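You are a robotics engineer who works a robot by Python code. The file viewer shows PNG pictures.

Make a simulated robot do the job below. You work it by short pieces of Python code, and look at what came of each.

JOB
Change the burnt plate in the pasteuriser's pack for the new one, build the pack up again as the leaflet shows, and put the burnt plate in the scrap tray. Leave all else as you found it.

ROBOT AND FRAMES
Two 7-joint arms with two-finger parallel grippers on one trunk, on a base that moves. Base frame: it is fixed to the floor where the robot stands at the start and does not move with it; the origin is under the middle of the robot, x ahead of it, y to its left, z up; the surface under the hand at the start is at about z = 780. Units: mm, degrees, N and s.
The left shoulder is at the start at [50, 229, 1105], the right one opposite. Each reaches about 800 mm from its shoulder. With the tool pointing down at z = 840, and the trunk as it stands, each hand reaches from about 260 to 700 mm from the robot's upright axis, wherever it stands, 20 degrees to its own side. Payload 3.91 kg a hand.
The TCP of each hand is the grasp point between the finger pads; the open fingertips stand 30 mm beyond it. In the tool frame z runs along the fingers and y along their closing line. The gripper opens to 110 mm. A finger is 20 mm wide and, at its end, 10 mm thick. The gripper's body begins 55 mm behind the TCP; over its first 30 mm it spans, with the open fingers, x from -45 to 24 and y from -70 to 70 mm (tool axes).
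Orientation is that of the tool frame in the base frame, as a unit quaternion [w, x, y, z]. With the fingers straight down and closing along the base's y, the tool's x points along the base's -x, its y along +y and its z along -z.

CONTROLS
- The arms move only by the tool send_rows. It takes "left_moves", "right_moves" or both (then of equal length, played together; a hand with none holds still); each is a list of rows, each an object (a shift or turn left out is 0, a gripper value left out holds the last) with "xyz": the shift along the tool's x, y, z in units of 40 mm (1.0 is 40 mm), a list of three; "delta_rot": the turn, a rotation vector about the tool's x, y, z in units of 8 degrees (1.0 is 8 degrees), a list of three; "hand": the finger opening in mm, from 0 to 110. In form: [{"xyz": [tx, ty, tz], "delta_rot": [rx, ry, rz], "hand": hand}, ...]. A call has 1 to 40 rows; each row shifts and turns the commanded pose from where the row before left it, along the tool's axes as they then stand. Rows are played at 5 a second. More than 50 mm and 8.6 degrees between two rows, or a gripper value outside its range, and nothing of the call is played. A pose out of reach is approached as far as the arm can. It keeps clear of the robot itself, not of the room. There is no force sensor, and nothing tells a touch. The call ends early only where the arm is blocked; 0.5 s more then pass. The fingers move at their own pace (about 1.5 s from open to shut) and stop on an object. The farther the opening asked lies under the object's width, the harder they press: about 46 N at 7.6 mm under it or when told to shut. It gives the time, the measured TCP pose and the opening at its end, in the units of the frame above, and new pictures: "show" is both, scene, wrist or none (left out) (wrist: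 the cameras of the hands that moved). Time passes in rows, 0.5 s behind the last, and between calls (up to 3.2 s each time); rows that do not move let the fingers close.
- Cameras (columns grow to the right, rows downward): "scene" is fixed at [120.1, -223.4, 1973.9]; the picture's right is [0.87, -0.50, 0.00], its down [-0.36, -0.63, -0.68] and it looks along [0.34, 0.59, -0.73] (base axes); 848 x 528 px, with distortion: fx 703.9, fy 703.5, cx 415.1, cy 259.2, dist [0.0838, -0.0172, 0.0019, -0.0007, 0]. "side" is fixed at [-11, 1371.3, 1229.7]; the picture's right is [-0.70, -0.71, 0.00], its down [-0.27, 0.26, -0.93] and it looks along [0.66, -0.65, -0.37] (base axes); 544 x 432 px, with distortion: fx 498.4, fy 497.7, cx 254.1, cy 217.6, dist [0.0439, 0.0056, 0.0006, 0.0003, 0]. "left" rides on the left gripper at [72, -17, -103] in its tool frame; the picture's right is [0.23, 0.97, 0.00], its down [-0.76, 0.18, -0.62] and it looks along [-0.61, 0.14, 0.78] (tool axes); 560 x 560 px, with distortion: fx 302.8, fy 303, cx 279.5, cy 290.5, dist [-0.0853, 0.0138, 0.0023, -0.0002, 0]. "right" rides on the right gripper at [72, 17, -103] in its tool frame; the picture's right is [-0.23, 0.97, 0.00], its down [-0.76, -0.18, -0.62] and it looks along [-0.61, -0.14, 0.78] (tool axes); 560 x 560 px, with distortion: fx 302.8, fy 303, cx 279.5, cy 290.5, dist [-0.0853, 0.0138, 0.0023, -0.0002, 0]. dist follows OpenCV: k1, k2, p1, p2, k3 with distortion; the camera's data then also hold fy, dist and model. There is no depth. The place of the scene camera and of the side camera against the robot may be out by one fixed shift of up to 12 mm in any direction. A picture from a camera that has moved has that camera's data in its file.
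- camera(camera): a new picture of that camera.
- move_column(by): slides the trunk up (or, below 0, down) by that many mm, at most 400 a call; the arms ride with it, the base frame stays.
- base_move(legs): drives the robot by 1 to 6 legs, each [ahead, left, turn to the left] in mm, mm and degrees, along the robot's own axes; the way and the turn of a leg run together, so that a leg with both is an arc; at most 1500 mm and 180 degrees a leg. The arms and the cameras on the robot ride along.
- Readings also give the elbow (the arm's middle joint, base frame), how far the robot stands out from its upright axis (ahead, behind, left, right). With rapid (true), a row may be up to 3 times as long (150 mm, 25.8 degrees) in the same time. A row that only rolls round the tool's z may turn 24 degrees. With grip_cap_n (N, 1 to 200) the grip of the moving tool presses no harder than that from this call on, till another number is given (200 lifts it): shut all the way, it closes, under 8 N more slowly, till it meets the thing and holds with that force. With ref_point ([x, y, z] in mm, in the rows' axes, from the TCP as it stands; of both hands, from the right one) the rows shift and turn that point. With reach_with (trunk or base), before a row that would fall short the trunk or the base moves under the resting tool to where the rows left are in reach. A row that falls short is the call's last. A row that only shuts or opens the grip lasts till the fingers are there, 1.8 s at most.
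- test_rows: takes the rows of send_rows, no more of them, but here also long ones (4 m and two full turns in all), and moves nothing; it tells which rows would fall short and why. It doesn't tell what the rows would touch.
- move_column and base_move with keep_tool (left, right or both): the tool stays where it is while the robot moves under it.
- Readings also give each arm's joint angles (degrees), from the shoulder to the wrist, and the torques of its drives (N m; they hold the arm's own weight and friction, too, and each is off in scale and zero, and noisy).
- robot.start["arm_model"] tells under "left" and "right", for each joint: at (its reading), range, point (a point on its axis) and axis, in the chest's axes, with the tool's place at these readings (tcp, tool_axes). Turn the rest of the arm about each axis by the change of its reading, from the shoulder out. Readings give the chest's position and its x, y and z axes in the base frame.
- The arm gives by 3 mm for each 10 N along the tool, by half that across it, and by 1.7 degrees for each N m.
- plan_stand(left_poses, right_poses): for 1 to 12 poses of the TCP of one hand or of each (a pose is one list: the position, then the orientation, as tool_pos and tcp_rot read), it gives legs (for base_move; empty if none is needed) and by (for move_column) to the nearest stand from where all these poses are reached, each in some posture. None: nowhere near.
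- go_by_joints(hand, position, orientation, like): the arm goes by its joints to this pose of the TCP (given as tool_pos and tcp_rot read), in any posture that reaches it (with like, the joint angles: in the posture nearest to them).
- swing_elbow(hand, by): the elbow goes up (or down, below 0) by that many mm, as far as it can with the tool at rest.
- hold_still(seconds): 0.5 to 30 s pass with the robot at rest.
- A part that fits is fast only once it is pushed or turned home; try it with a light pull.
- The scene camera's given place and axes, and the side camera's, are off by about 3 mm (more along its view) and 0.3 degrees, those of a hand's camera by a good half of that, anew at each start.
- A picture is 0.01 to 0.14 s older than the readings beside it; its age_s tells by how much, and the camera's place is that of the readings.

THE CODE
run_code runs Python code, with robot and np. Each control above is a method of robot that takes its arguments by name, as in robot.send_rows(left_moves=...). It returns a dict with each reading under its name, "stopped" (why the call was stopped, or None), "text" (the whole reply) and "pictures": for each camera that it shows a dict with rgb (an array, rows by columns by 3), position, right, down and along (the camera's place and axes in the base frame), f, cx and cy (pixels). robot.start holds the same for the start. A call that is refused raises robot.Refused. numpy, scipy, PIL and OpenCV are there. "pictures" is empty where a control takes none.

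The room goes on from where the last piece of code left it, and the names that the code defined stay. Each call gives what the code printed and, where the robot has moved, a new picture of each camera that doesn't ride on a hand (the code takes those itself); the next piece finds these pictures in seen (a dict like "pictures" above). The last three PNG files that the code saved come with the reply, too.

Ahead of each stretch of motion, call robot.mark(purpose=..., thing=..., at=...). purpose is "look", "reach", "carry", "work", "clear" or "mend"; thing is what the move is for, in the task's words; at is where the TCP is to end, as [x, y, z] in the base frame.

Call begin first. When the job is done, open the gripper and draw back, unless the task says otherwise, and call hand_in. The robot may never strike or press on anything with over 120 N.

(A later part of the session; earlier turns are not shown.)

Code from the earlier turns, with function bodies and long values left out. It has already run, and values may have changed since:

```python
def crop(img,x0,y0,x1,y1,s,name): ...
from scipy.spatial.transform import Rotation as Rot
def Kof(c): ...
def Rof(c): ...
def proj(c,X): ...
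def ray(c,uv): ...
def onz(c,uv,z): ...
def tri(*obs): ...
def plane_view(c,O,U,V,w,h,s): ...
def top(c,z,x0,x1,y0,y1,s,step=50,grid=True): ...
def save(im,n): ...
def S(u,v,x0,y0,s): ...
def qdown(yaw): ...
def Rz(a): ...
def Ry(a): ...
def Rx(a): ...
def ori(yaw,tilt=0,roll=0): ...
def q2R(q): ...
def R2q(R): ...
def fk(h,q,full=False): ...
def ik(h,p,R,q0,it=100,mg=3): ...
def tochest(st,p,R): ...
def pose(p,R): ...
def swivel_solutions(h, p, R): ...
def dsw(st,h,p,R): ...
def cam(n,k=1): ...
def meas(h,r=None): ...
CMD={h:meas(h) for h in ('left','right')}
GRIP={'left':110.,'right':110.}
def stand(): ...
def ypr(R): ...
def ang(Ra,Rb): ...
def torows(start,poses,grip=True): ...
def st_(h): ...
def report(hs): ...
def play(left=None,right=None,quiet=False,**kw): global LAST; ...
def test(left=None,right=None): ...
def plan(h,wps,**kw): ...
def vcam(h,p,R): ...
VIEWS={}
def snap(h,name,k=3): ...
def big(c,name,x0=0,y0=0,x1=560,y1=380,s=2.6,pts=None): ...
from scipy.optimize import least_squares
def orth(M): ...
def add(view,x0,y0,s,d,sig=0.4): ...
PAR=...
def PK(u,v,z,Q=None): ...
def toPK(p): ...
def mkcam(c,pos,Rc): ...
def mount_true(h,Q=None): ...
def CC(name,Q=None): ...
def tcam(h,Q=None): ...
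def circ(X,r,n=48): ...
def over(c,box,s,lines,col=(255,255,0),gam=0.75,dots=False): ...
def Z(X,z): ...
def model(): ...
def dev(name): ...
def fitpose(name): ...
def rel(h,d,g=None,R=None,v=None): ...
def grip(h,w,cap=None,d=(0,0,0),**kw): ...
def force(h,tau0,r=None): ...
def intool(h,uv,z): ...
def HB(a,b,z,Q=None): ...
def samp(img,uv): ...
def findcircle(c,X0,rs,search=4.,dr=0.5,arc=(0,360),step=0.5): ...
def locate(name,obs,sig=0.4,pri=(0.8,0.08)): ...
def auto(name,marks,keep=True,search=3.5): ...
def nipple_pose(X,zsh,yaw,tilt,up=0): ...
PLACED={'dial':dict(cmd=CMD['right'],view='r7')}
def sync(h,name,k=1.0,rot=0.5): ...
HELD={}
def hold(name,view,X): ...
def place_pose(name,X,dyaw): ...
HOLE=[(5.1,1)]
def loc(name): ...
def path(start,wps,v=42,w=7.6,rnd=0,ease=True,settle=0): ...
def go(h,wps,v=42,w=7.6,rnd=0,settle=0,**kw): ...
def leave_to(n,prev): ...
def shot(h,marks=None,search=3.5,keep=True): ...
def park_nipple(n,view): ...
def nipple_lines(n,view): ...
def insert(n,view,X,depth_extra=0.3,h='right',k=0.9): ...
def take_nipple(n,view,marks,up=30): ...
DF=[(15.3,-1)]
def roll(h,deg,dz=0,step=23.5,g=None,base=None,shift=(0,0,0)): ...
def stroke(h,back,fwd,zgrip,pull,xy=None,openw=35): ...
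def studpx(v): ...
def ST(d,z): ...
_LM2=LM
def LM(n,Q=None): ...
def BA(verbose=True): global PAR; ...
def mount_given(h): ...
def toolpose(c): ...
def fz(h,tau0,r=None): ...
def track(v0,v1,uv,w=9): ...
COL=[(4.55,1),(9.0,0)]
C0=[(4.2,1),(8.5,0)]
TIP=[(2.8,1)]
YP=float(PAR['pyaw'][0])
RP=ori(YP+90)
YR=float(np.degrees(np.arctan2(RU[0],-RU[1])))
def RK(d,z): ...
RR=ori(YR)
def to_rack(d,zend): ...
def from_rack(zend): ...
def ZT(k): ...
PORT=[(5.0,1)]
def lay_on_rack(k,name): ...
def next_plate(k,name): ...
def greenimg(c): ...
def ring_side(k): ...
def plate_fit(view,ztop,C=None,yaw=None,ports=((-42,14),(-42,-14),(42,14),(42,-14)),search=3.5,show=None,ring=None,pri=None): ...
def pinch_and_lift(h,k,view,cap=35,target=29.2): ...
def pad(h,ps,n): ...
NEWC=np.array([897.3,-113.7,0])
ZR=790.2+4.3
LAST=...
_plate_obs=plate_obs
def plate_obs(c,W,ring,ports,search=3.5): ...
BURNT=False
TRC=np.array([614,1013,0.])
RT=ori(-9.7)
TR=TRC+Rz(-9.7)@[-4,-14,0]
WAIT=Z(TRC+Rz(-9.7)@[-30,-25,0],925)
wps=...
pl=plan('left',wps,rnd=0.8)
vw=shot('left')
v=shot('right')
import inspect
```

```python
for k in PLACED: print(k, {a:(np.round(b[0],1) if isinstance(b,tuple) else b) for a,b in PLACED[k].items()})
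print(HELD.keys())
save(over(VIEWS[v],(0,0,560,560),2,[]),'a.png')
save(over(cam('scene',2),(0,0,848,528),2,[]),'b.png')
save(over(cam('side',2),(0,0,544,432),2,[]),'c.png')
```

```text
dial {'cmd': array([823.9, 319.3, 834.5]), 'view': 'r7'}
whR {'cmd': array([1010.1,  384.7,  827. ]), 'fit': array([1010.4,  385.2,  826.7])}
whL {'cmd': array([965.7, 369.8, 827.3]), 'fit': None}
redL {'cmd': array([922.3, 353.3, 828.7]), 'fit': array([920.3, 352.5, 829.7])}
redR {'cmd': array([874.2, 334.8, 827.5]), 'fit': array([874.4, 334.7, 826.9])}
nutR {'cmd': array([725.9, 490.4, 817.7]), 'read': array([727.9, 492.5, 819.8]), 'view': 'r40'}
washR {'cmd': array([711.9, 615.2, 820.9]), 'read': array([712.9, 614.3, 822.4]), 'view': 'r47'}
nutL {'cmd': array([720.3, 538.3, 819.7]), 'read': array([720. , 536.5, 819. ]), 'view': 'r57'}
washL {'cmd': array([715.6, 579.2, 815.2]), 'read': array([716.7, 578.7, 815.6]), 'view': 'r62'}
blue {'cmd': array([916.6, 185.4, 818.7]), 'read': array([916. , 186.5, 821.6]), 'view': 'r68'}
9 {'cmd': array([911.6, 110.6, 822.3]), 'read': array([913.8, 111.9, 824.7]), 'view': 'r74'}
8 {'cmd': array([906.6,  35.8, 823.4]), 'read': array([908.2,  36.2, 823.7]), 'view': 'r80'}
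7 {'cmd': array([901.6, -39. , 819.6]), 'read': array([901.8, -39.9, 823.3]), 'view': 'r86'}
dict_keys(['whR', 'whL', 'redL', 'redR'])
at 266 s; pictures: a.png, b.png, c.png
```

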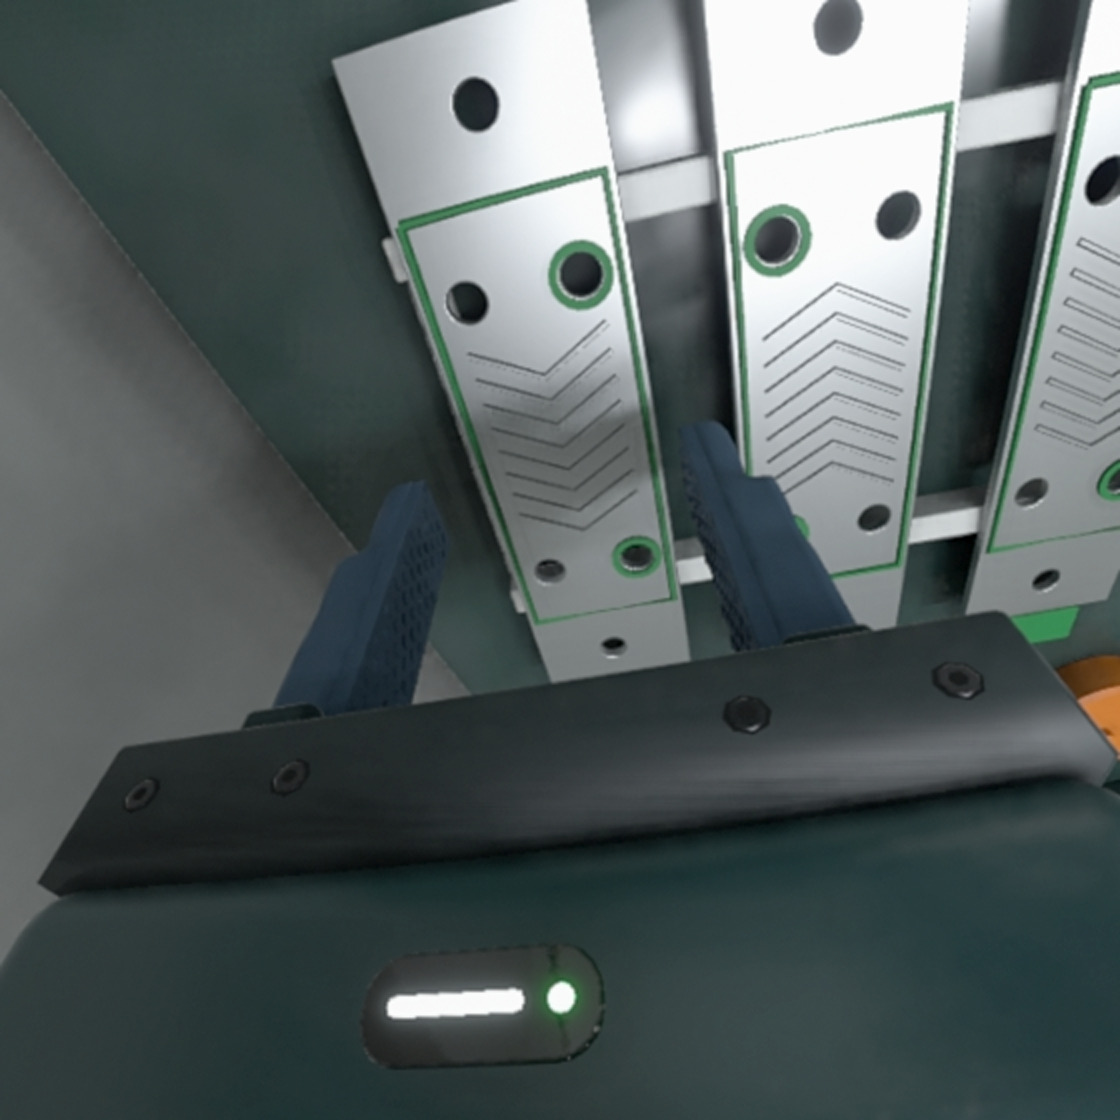

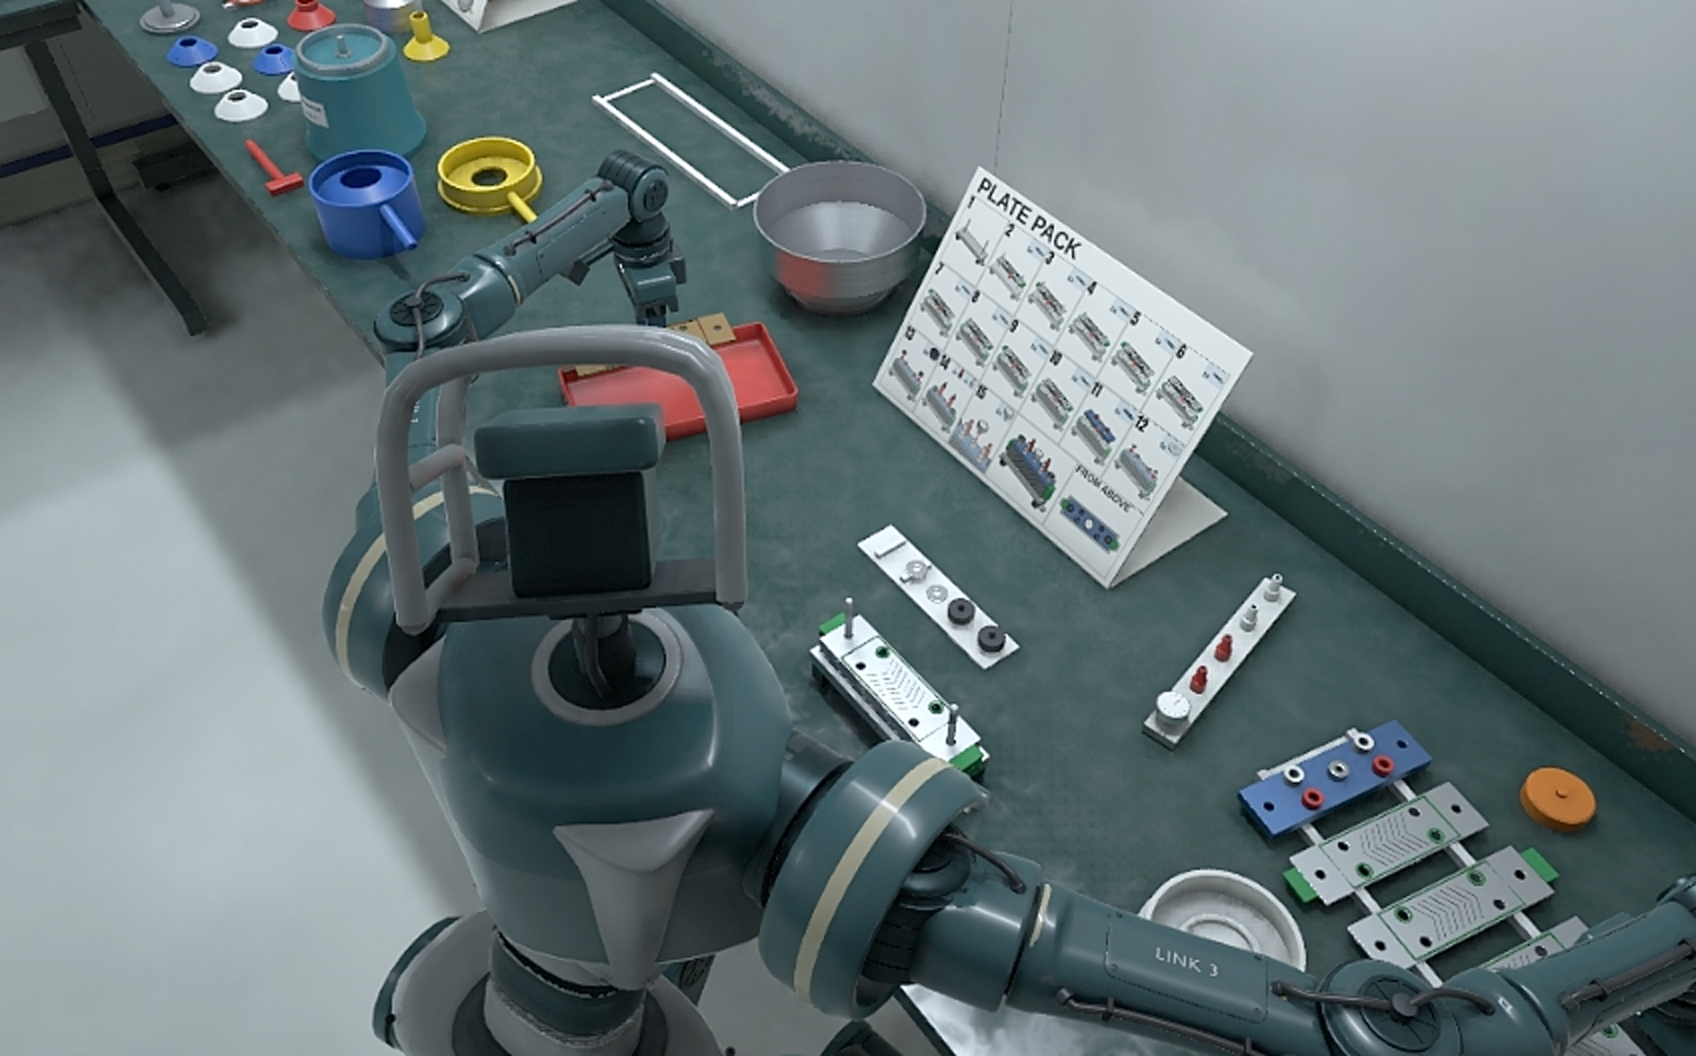

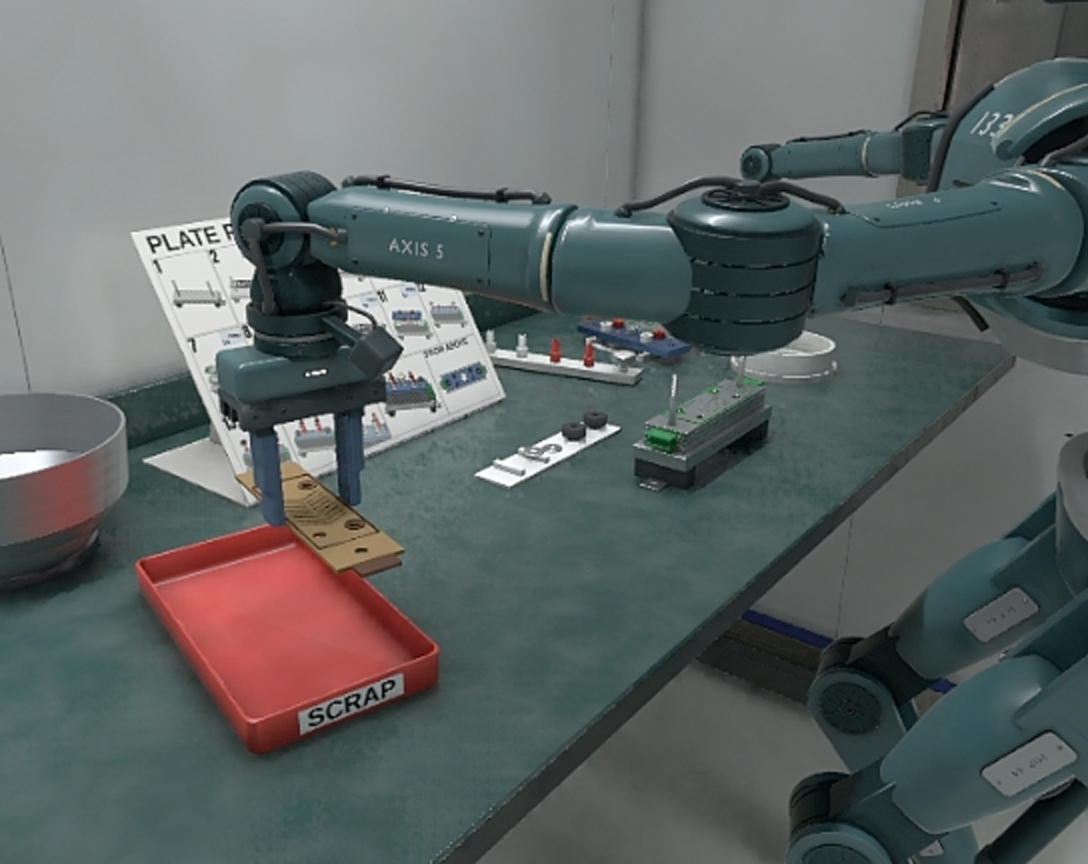

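```python
sync('right',v,0.85)
robot.mark(purpose='reach',thing='new plate',at=list(Z(NEWC,ZR+29.3)))
go('right',[(Z(NEWC,ZR+29.3+0.6),RR,61)],v=6)
v=shot('right'); plate_fit(v,ZR,C=NEWC,yaw=YR-90,ring=-14,show='a.png')
```

```text
right t 267.4 pos [ 896.2 -111.8  823.1] ypr [-4.01  0.11  0.  ] err [-1.1  1.9 -1.3] [-0.0, -0.11, -0.18] grip 61.3 
   q [68.7, 72.2, -79.6, 44.2, 92.7, -78.3, -0.8] tau [10.51, 5.92, 5.19, 0.36, 0.14, 0.01, -0.02] elb [604.0, -67.3, 1071.0]
   (-42, 14) [-1.1  1.3] 3.0   (-42, -14) [-0.8  0.8] 6.07   (42, 14) [-2.5  1.3] 1.77   (42, -14) [-2.1  0.7] 4.66
r94 tool [ 896.88 -112.89  824.07] [-3.99  0.04 -0.03] shift [ 0.57 -0.86  1.51] -cmd [-0.42  0.81 -0.33] res px [0.0, 0.4, -0.1, -0.3, -0.0, 0.3, 0.1, -0.2]
  plate centre in tool [-0.45 -0.77 29.57]
at 267 s; pictures: scene, side, a.png
```

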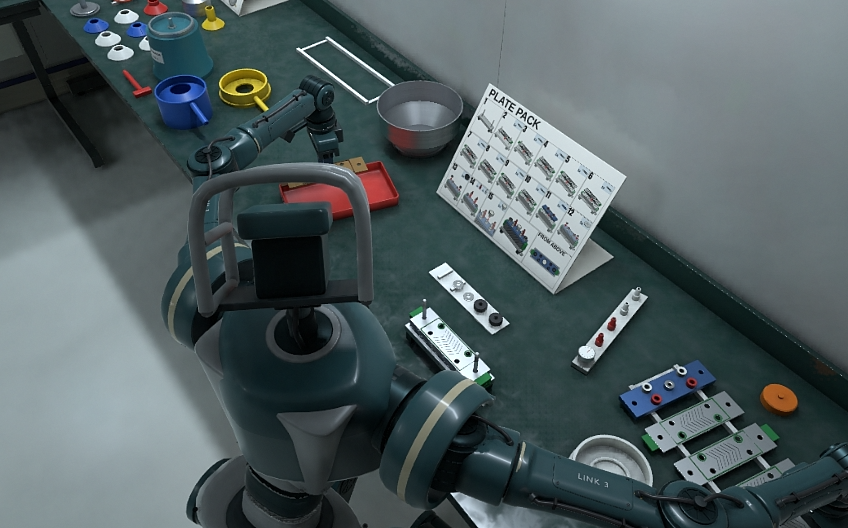

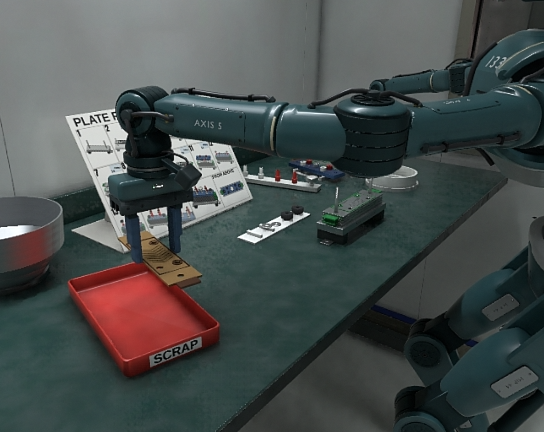

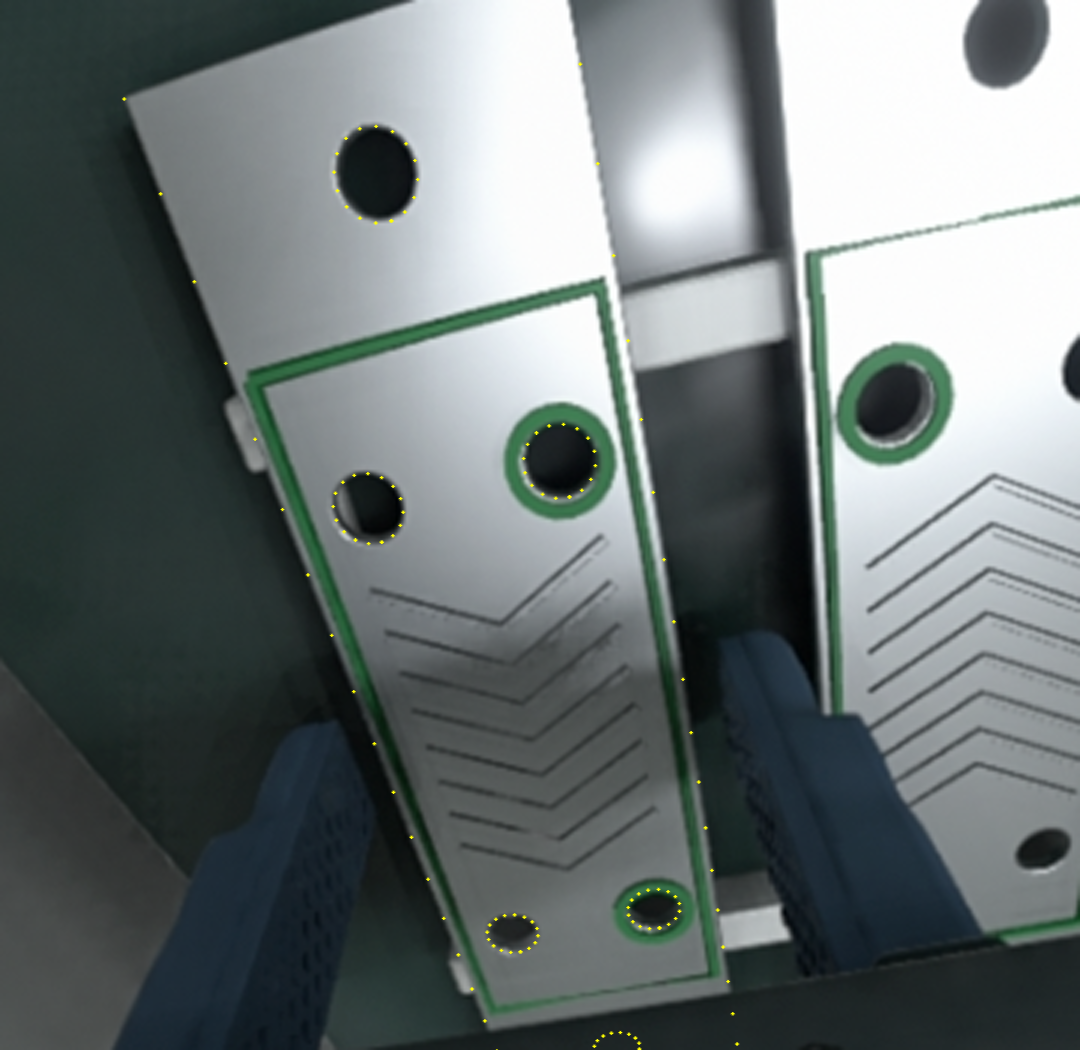

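```python
def pinch_rack(view,C,yaw,ring,cap=35,target=29.2,zt=None):
    zt=zt or ZR
    p,R=VIEWS[view]['fit']; d=Z(C,zt+target)-p; dt=R.T@d; print('corr (tool)',dt)
    dt[0]=0 if abs(dt[0])<2 else dt[0]; dt[1]*=0.8; d=R@dt
    if np.linalg.norm(d)>0.7 or abs(d[2])>0.45: grip('right',0,cap,d=d,quiet=True)
    else: grip('right',0,cap,quiet=True)
    print('width',LAST['right_grip_width'])
    va=shot('right'); plate_fit(va,zt,C=C,yaw=yaw,ring=ring); return va
def inhand(view,ring,show=None,t0=(0,0,29.2)):
    """plate pose in the tool frame; plate coords u = -x tool, v = -y tool"""
    c=dict(tcam('right')); c['rgb']=VIEWS[view]['rgb']; cg=greenimg(c)
    Wt=lambda u,v_,z=0:np.array([-u+t0[0],-v_+t0[1],t0[2]-z])
    obs=[]
    for u,v_ in((-42,14),(-42,-14),(42,14),(42,-14),(-80,0)):
        if v_==ring: X,s=findcircle(cg,Wt(u,v_,0.6),[(7.5,-1),(5.5,1)],3,dr=0.5); z=0.6
        else: X,s=findcircle(c,Wt(u,v_),PORT,3,dr=0.45); z=0
        obs.append((np.array([-u,-v_,-z]),proj(c,X)[0],s)); print('  ',(u,v_),(X-Wt(u,v_,z))[:2].round(2),round(s,2),end='')
    print()
    def mk(e): return np.array(t0)+e[:3],Rot.from_rotvec(np.radians(e[3:])).as_matrix()
    def res(e):
        t,R=mk(e); return np.r_[((proj(c,[t+R@o[0] for o in obs])-[o[1] for o in obs])/0.3).ravel(),e[:3]/[2,0.5,0.7],e[3:]/[0.3,0.7,0.3]]
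    s=least_squares(res,np.zeros(6),loss='soft_l1',f_scale=2); t,R=mk(s.x)
    print(' in hand',t,'rot',s.x[3:],'res',(s.fun[:10]*.3).round(1))
    if show: save(over(c,(100,0,460,350),3,[t+circ([-u,-v_,0],5,16)@R.T for u,v_ in((-42,14),(-42,-14),(42,14),(42,-14),(-80,0))],dots=True,gam=.9),show)
    return t,R
va=pinch_rack(v,NEWC,YR-90,-14)
inhand(va,-14)
TAU0=np.array(LAST['right_joint torques'])
robot.mark(purpose='carry',thing='new plate',at=list(PK(0,0,ZT(6)+29.2)))
def rack_to_pack(zend):
    p=CMD['right'][0]
    return [rel('right',(0,0,12),v=8),rel('right',(0,0,45),v=25),(Z(p,920)+[-25,20,0],ori(YR+8)),(Z(PK(-25,70,0),966),ori(YP+70)),(PK(0,0,956),RP),(PK(0,0,zend),RP,None,12)]
ps=plan('right',rack_to_pack(938),rnd=0.8,settle=1); print(len(ps)); test(right=ps)
```

```text
corr (tool) [-0.47 -0.78  0.37]
width 51.1
   (-42, 14) [-1.4 -0.1] 3.02   (-42, -14) [-1.1 -0.1] 5.99   (42, 14) [-1.1  0. ] 1.83   (42, -14) [-0.6 -0.1] 4.61
r95 tool [ 897.25 -113.51  823.79] [-3.66  0.19 -0.18] shift [ 1.89  0.66 -0.29] -cmd [-0.    0.81 -0.24] res px [0.1, 0.4, 0.1, -0.3, -0.2, 0.3, -0.0, -0.4]
  plate centre in tool [ 0.04 -0.1  29.29]
   (-42, 14) [0.2 0. ] 3.03   (-42, -14) [-0.2  0. ] 6.01   (42, 14) [0.5 0. ] 1.82   (42, -14) [-0.1 -0.3] 4.66   (-80, 0) [0.1 0.2] 3.35
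 in hand [ 0.07 -0.08 29.15] rot [-0.24  0.28  0.22] res [ 0.2  0.3  0.1 -0.4 -0.2  0.3  0.  -0.3 -0.1  0.1]
25
right 25 every row is in reach
at 268 s; pictures: scene, side
```

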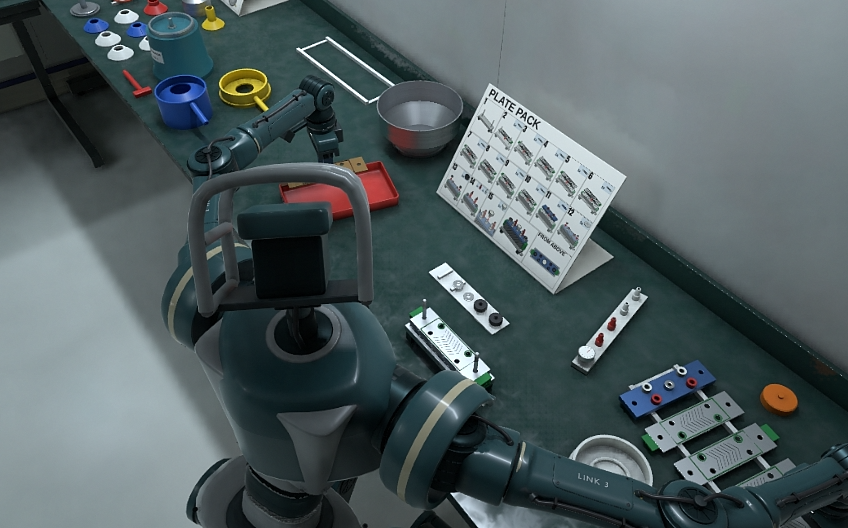

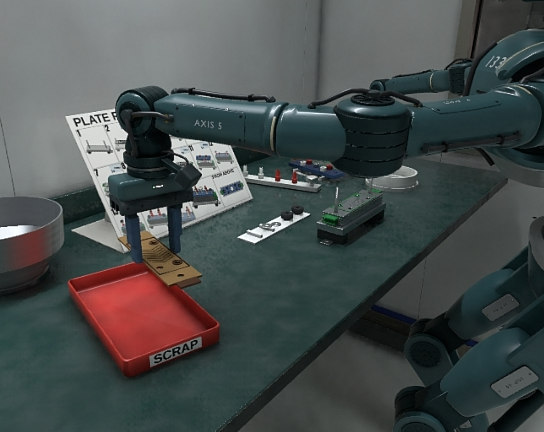

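```python
play(right=ps)
v=shot('right'); dev(v); t_,R_=inhand(v,-14)
c=CC(v)
save(over(c,(0,0,560,400),2,[circ(LM('studR'),3,12),circ(LM('studL'),3,12)],dots=True,gam=.9),'a.png')
cs=cam('side',4); save(over(cs,(305,130,400,250),8,[]),'b.png')
cs=cam('scene',4); save(over(cs,(390,260,520,400),7,[]),'c.png')
```

```text
right t 273.5 pos [585.5 459.8 939.8] ypr [96.89 -0.    0.  ] err [-2.9   0.84  1.8 ] [0.0, 0.0, -0.04] grip 51.1 
   q [84.2, 22.0, -81.4, 114.4, 87.7, -98.0, 18.9] tau [15.51, 0.19, 7.14, 1.15, 0.12, -0.11, 0.02] elb [698.0, 183.1, 1087.6]
r96 campose [586.93 458.81 939.96] -cmd [-1.47 -0.15  1.96] [-0.    0.03 -0.11] | read-campose [-1.43  0.99 -0.16] [ 0.   -0.03  0.08]
   (-42, 14) [ 0.1 -0.1] 2.18   (-42, -14) [0.  0.1] 6.31   (42, 14) [0.6 0. ] 2.51   (42, -14) [-0.1 -0.1] 4.61   (-80, 0) [ 0.  -0.1] 2.65
 in hand [ 0.03 -0.07 29.29] rot [-0.18  0.19  0.04] res [ 0.2  0.1 -0.3  0.1  0.1  0.4 -0.1 -0.4  0.1 -0.2]
at 274 s; pictures: scene, side, a.png, b.png, c.png
```

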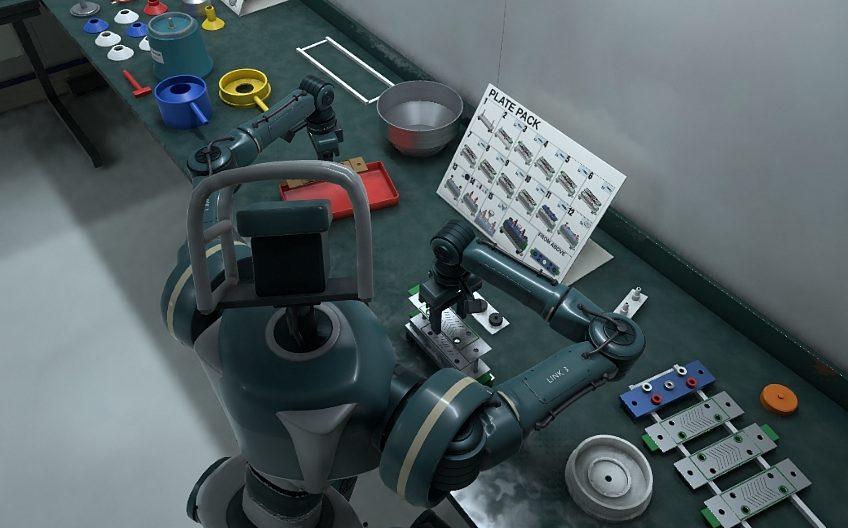

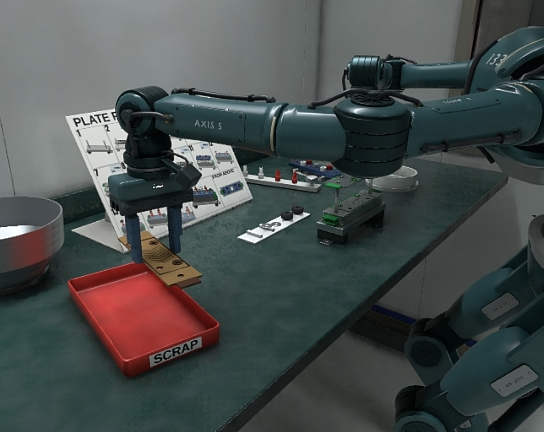

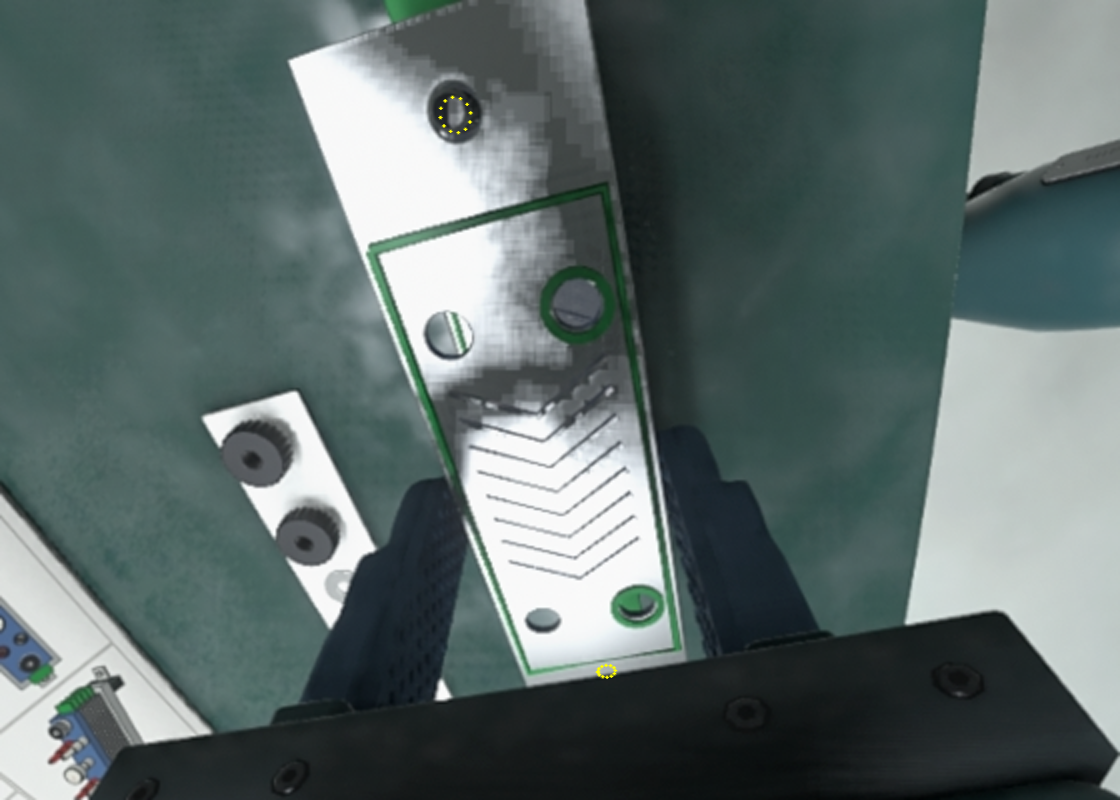

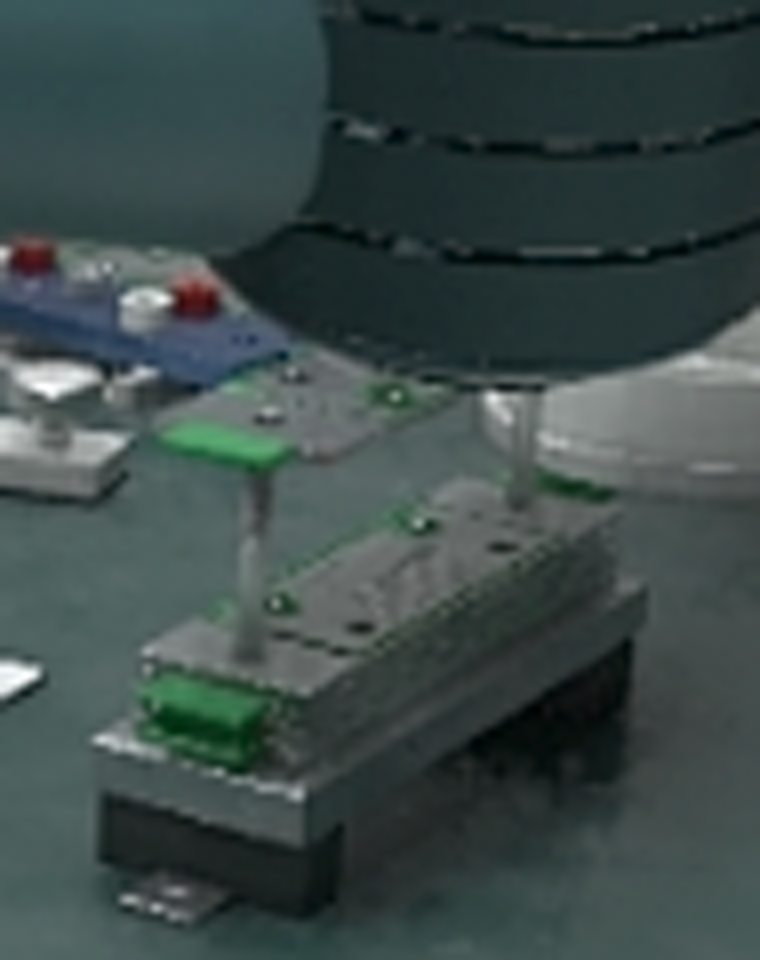

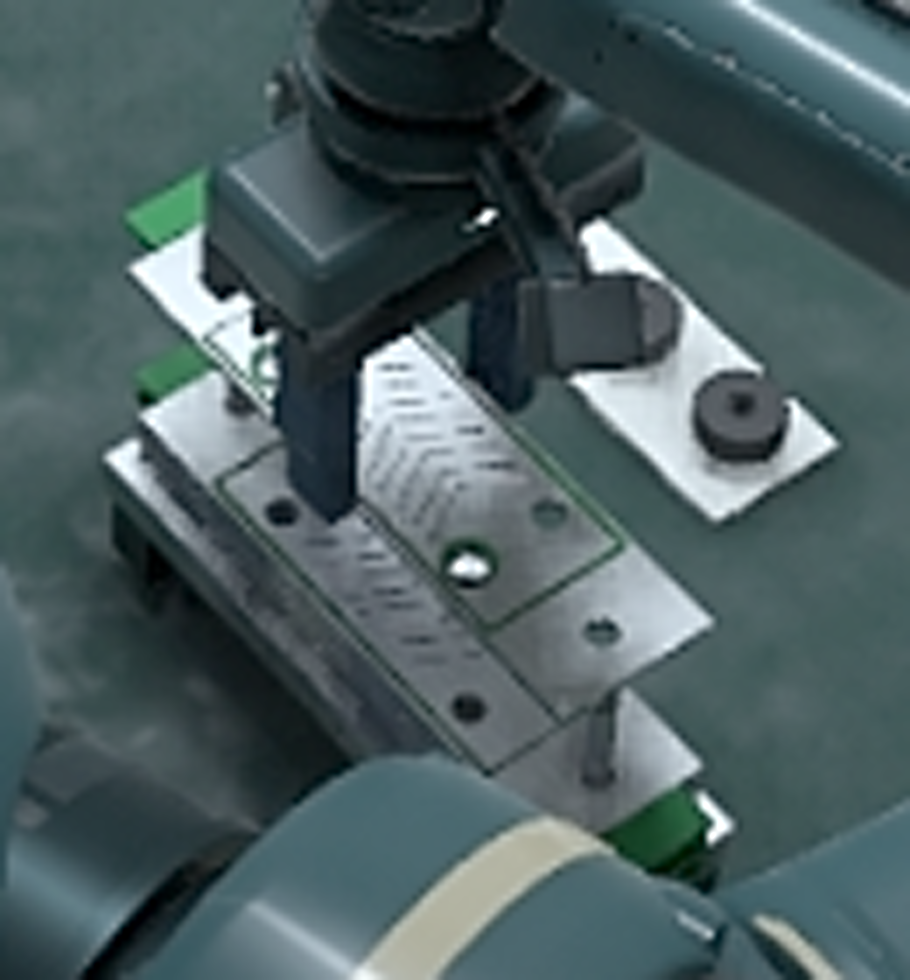

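```python
c=CC(v)
ims=[over(c,(205,32,251,80),16,[],gam=.5),over(c,(205,32,251,80),16,[circ(LM('studR'),3,12),circ(LM('studR')-[0,0,1],4,12)],dots=True,gam=.5)]
save(np.hstack(ims),'a.png')
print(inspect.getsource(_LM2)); 
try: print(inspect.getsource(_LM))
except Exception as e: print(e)
print(PAR.keys())
print(proj(c,LM('studR')), LM('studR'), LM('studL'), PK(-80,0,0), PK(80,0,0))
save(over(c,(80,170,220,330),6,[[LM(n)] for n in ('sNR','sFR')],gam=.8),'b.png')
```

```text
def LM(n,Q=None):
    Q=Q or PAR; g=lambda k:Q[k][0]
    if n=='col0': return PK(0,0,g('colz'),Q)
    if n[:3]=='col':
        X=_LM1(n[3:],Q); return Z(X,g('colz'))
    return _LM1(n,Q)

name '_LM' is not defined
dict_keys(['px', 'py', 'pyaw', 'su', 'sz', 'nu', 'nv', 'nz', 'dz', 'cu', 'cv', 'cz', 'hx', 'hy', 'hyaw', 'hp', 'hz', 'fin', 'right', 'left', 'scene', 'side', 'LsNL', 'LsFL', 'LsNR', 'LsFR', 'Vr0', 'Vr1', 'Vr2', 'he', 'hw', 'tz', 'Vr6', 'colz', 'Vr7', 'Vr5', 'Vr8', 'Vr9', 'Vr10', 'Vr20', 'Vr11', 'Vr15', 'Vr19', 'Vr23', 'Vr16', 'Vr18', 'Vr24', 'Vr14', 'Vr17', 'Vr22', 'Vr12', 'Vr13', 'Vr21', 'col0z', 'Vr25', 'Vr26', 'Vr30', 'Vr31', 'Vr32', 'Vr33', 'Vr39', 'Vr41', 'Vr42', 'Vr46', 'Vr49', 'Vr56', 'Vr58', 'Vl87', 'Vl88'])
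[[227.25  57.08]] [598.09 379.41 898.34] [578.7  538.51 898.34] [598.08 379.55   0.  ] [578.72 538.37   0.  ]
at 274 s; pictures: a.png, b.png
```

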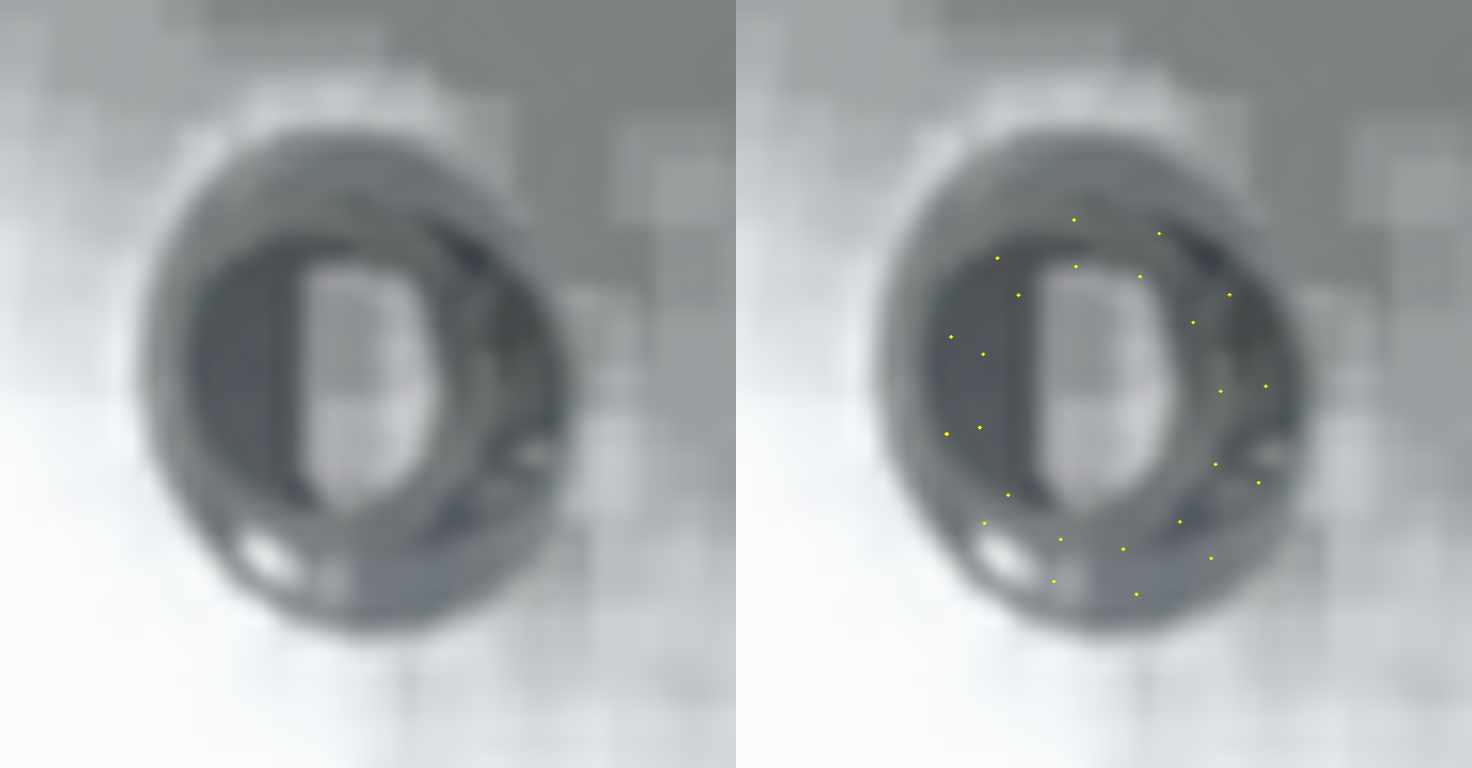

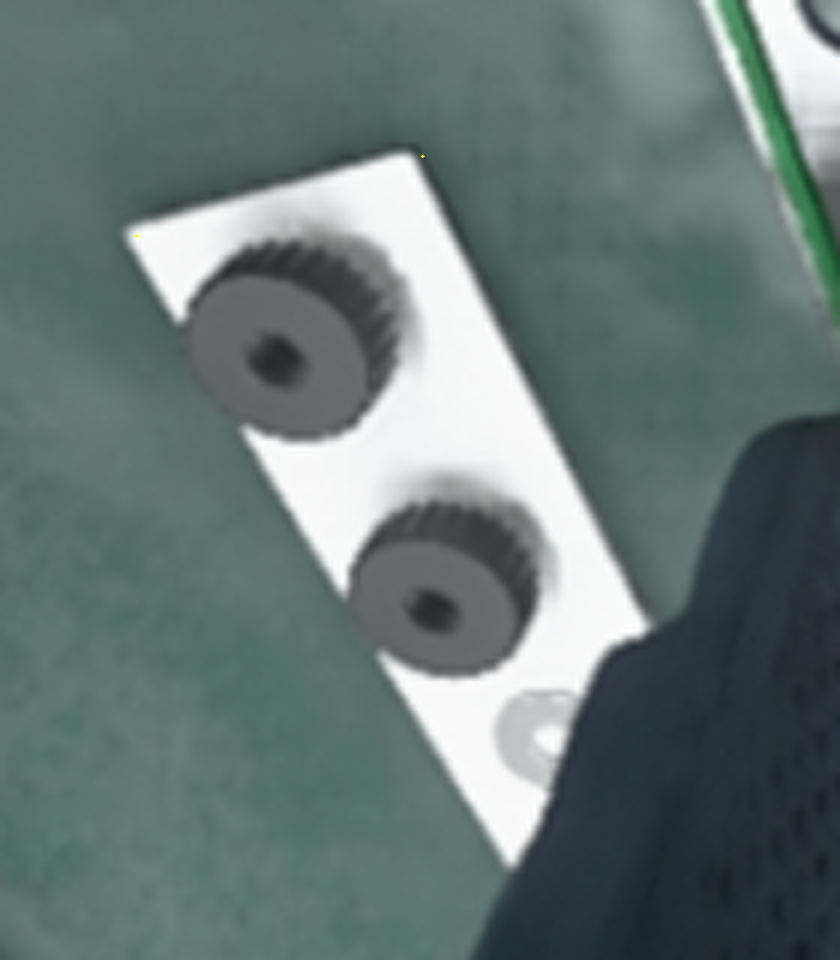

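```python
def px(x0,y0,s,x,y): return np.array([x0+(x+.5)/s-.5,y0+(y+.5)/s-.5])
p,R=locate(v,[(LM('studR'),px(205,32,16,312,377)),(LM('sNR'),px(80,170,6,413,149)),(LM('sFR'),px(80,170,6,123,231))],pri=(1.2,0.08))
for u in(-80,80): print('hole',u,toPK(p+R@(t_+R_@[-u,0,0])))
sync('right',v,0.85)
go('right',[(PK(0,0,934.3),RP)],v=3)
v=shot('right'); dev(v); c=CC(v)
def studzoom(v):
    c=CC(v)
    return np.hstack([over(c,(205,32,251,80),16,[],gam=.5),over(c,(205,32,251,80),16,[circ(LM('studR'),3,12)],dots=True,gam=.5)])
save(studzoom(v),'a.png')
save(over(c,(80,170,220,330),6,[[LM(n)] for n in ('sNR','sFR')],gam=.8),'b.png')
```

```text
r96 tool [585.78 459.63 939.86] [96.86  0.03  0.05] shift [-0.44  0.33 -0.02] -cmd [-2.62  0.67  1.86] res px [-0.1, -0.1, -0.2, 0.3, 0.5, -0.1]
hole -80 [-79.03  -2.65 910.79]
hole 80 [ 80.97  -2.31 910.35]
right t 274.5 pos [589.4 459.1 932.3] ypr [96.81 -0.    0.  ] err [ 1.    0.14 -2.  ] [0.0, -0.0, -0.12] grip 51.1 
   q [83.6, 22.5, -81.9, 114.2, 86.8, -97.5, 18.2] tau [15.15, -0.21, 6.96, 0.93, 0.09, 0.0, -0.09] elb [696.3, 182.5, 1083.7]
r97 campose [589.17 458.45 933.24] -cmd [ 0.77 -0.51 -1.06] [-0.1  -0.   -0.02] | read-campose [ 0.23  0.65 -0.94] [ 0.1   0.   -0.11]
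at 275 s; pictures: scene, side, a.png, b.png
```

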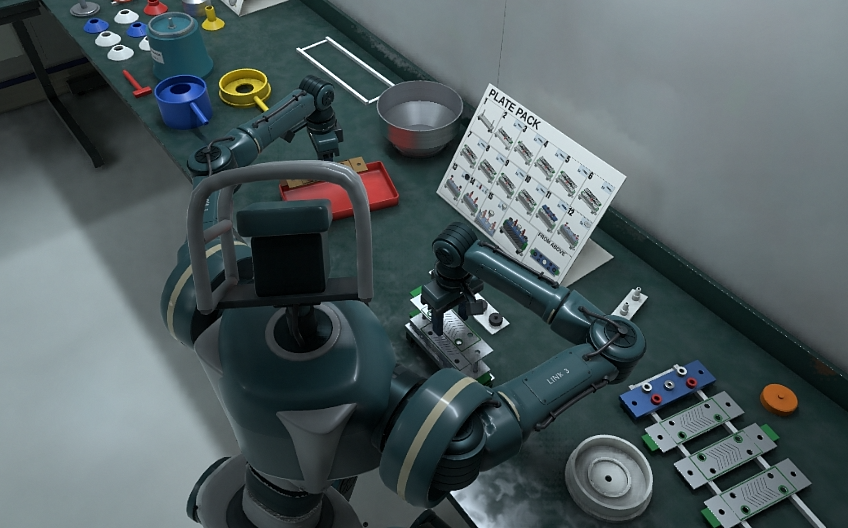

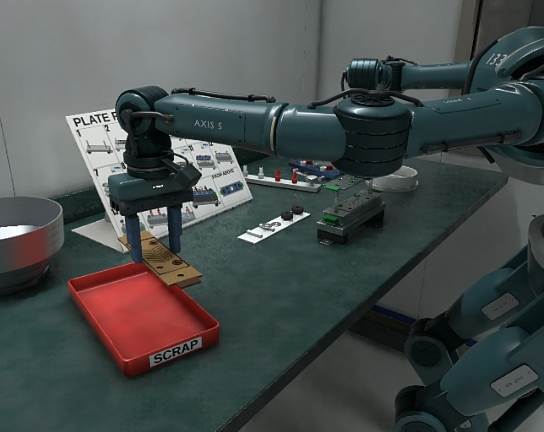

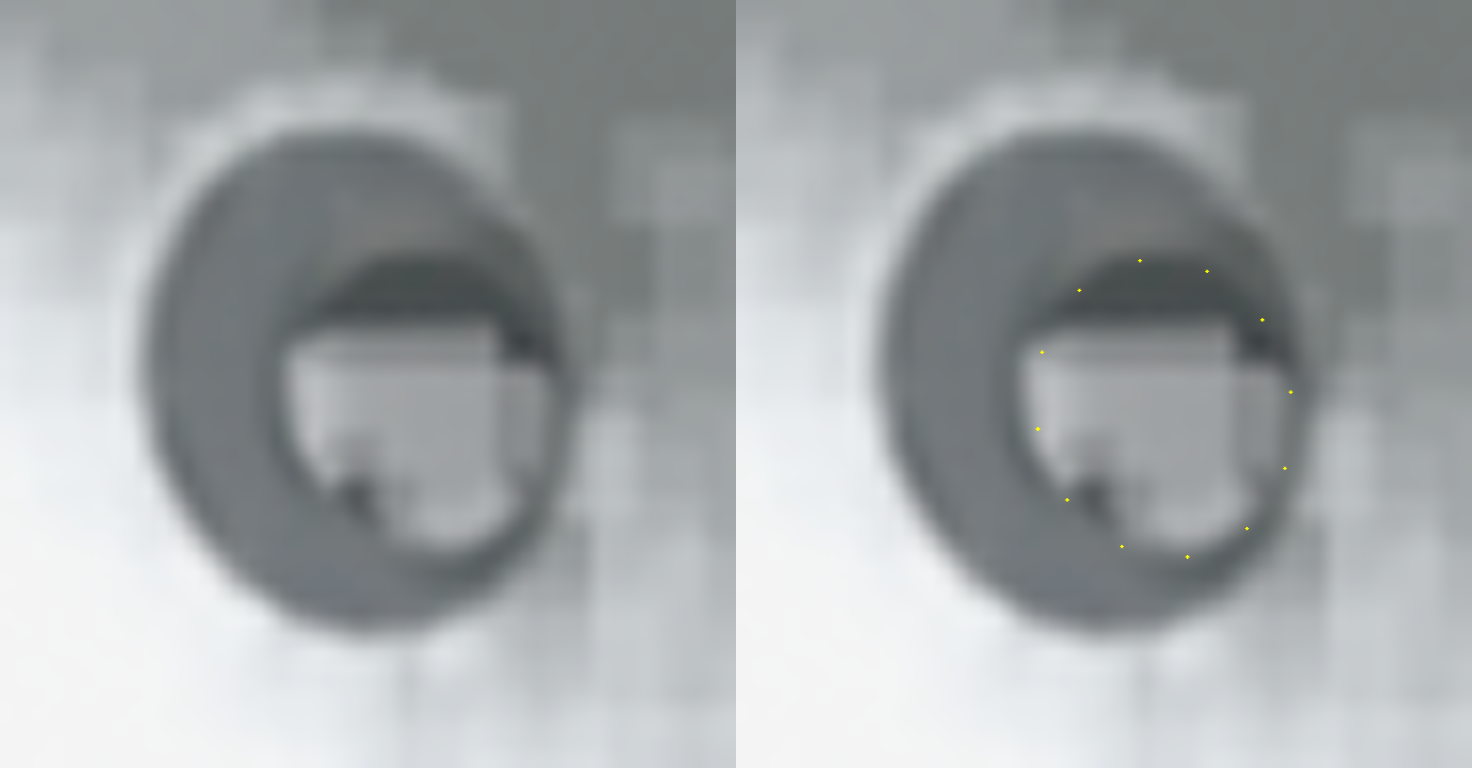

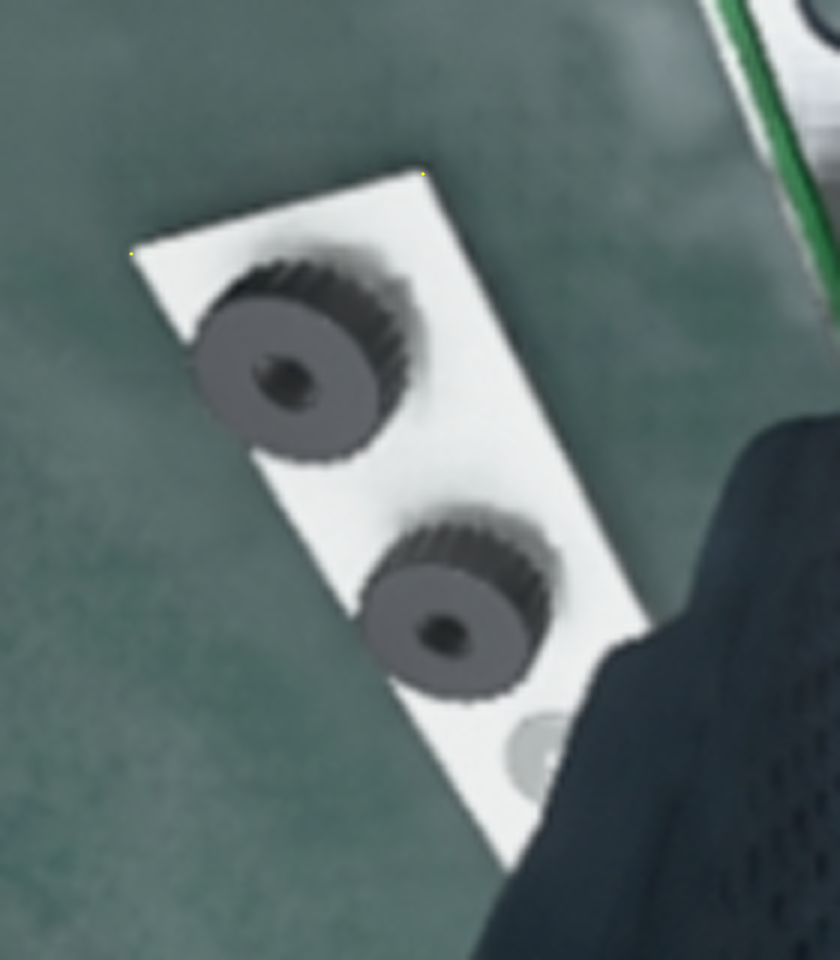

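```python
p,R=locate(v,[(LM('studR'),px(205,32,16,418,403)),(LM('sNR'),px(80,170,6,424,167)),(LM('sFR'),px(80,170,6,130,249))],pri=(1.2,0.08))
for u in(-80,80): print('hole',u,toPK(p+R@(t_+R_@[-u,0,0])))
sync('right',v,0.9)
TAU0=np.array(LAST['right_joint torques'])
go('right',[(PK(0,0,932.6),RP,None,2),(PK(0,0,927),RP,None,3)])
print(force('right',TAU0))
v=shot('right'); dev(v); inhand(v,-14)
save(studzoom(v),'a.png')
cs=cam('side',4); save(over(cs,(305,160,400,250),9,[]),'b.png')
```

```text
r97 tool [588.86 458.66 934.15] [96.93 -0.07 -0.01] shift [-0.43 -0.12  1.37] -cmd [ 0.46 -0.3  -0.15] res px [0.1, -0.1, -0.3, 0.4, 0.2, -0.0]
hole -80 [-80.42   0.42 905.22]
hole 80 [ 79.58   0.56 904.49]
right t 275.8 pos [588.3 458.6 927.6] ypr [96.81 -0.    0.  ] err [-0.1  -0.36  0.6 ] [0.0, 0.0, -0.12] grip 51.1 
   q [82.8, 22.5, -82.6, 114.3, 85.8, -96.9, 18.2] tau [16.19, -0.25, 7.44, 0.81, 0.25, -0.18, -0.06] elb [695.0, 180.1, 1081.5]
[ 0.27 -0.46  2.61]
r98 campose [587.82 459.2  926.95] -cmd [-0.58  0.24 -0.05] [-0.01  0.01 -0.07] | read-campose [ 0.48 -0.6   0.65] [ 0.01 -0.01 -0.05]
   (-42, 14) [0.1 0.2] 2.54   (-42, -14) [0.  0.1] 6.15   (42, 14) [0.6 0.2] 2.13   (42, -14) [ 0.  -0.1] 5.29   (-80, 0) [0.  0.1] 2.94
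 in hand [ 0.    0.04 29.46] rot [-0.2   0.11  0.06] res [-0.1  0.1 -0.  -0.  -0.1  0.3  0.1 -0.3  0.1 -0. ]
at 276 s; pictures: scene, side, a.png, b.png
```

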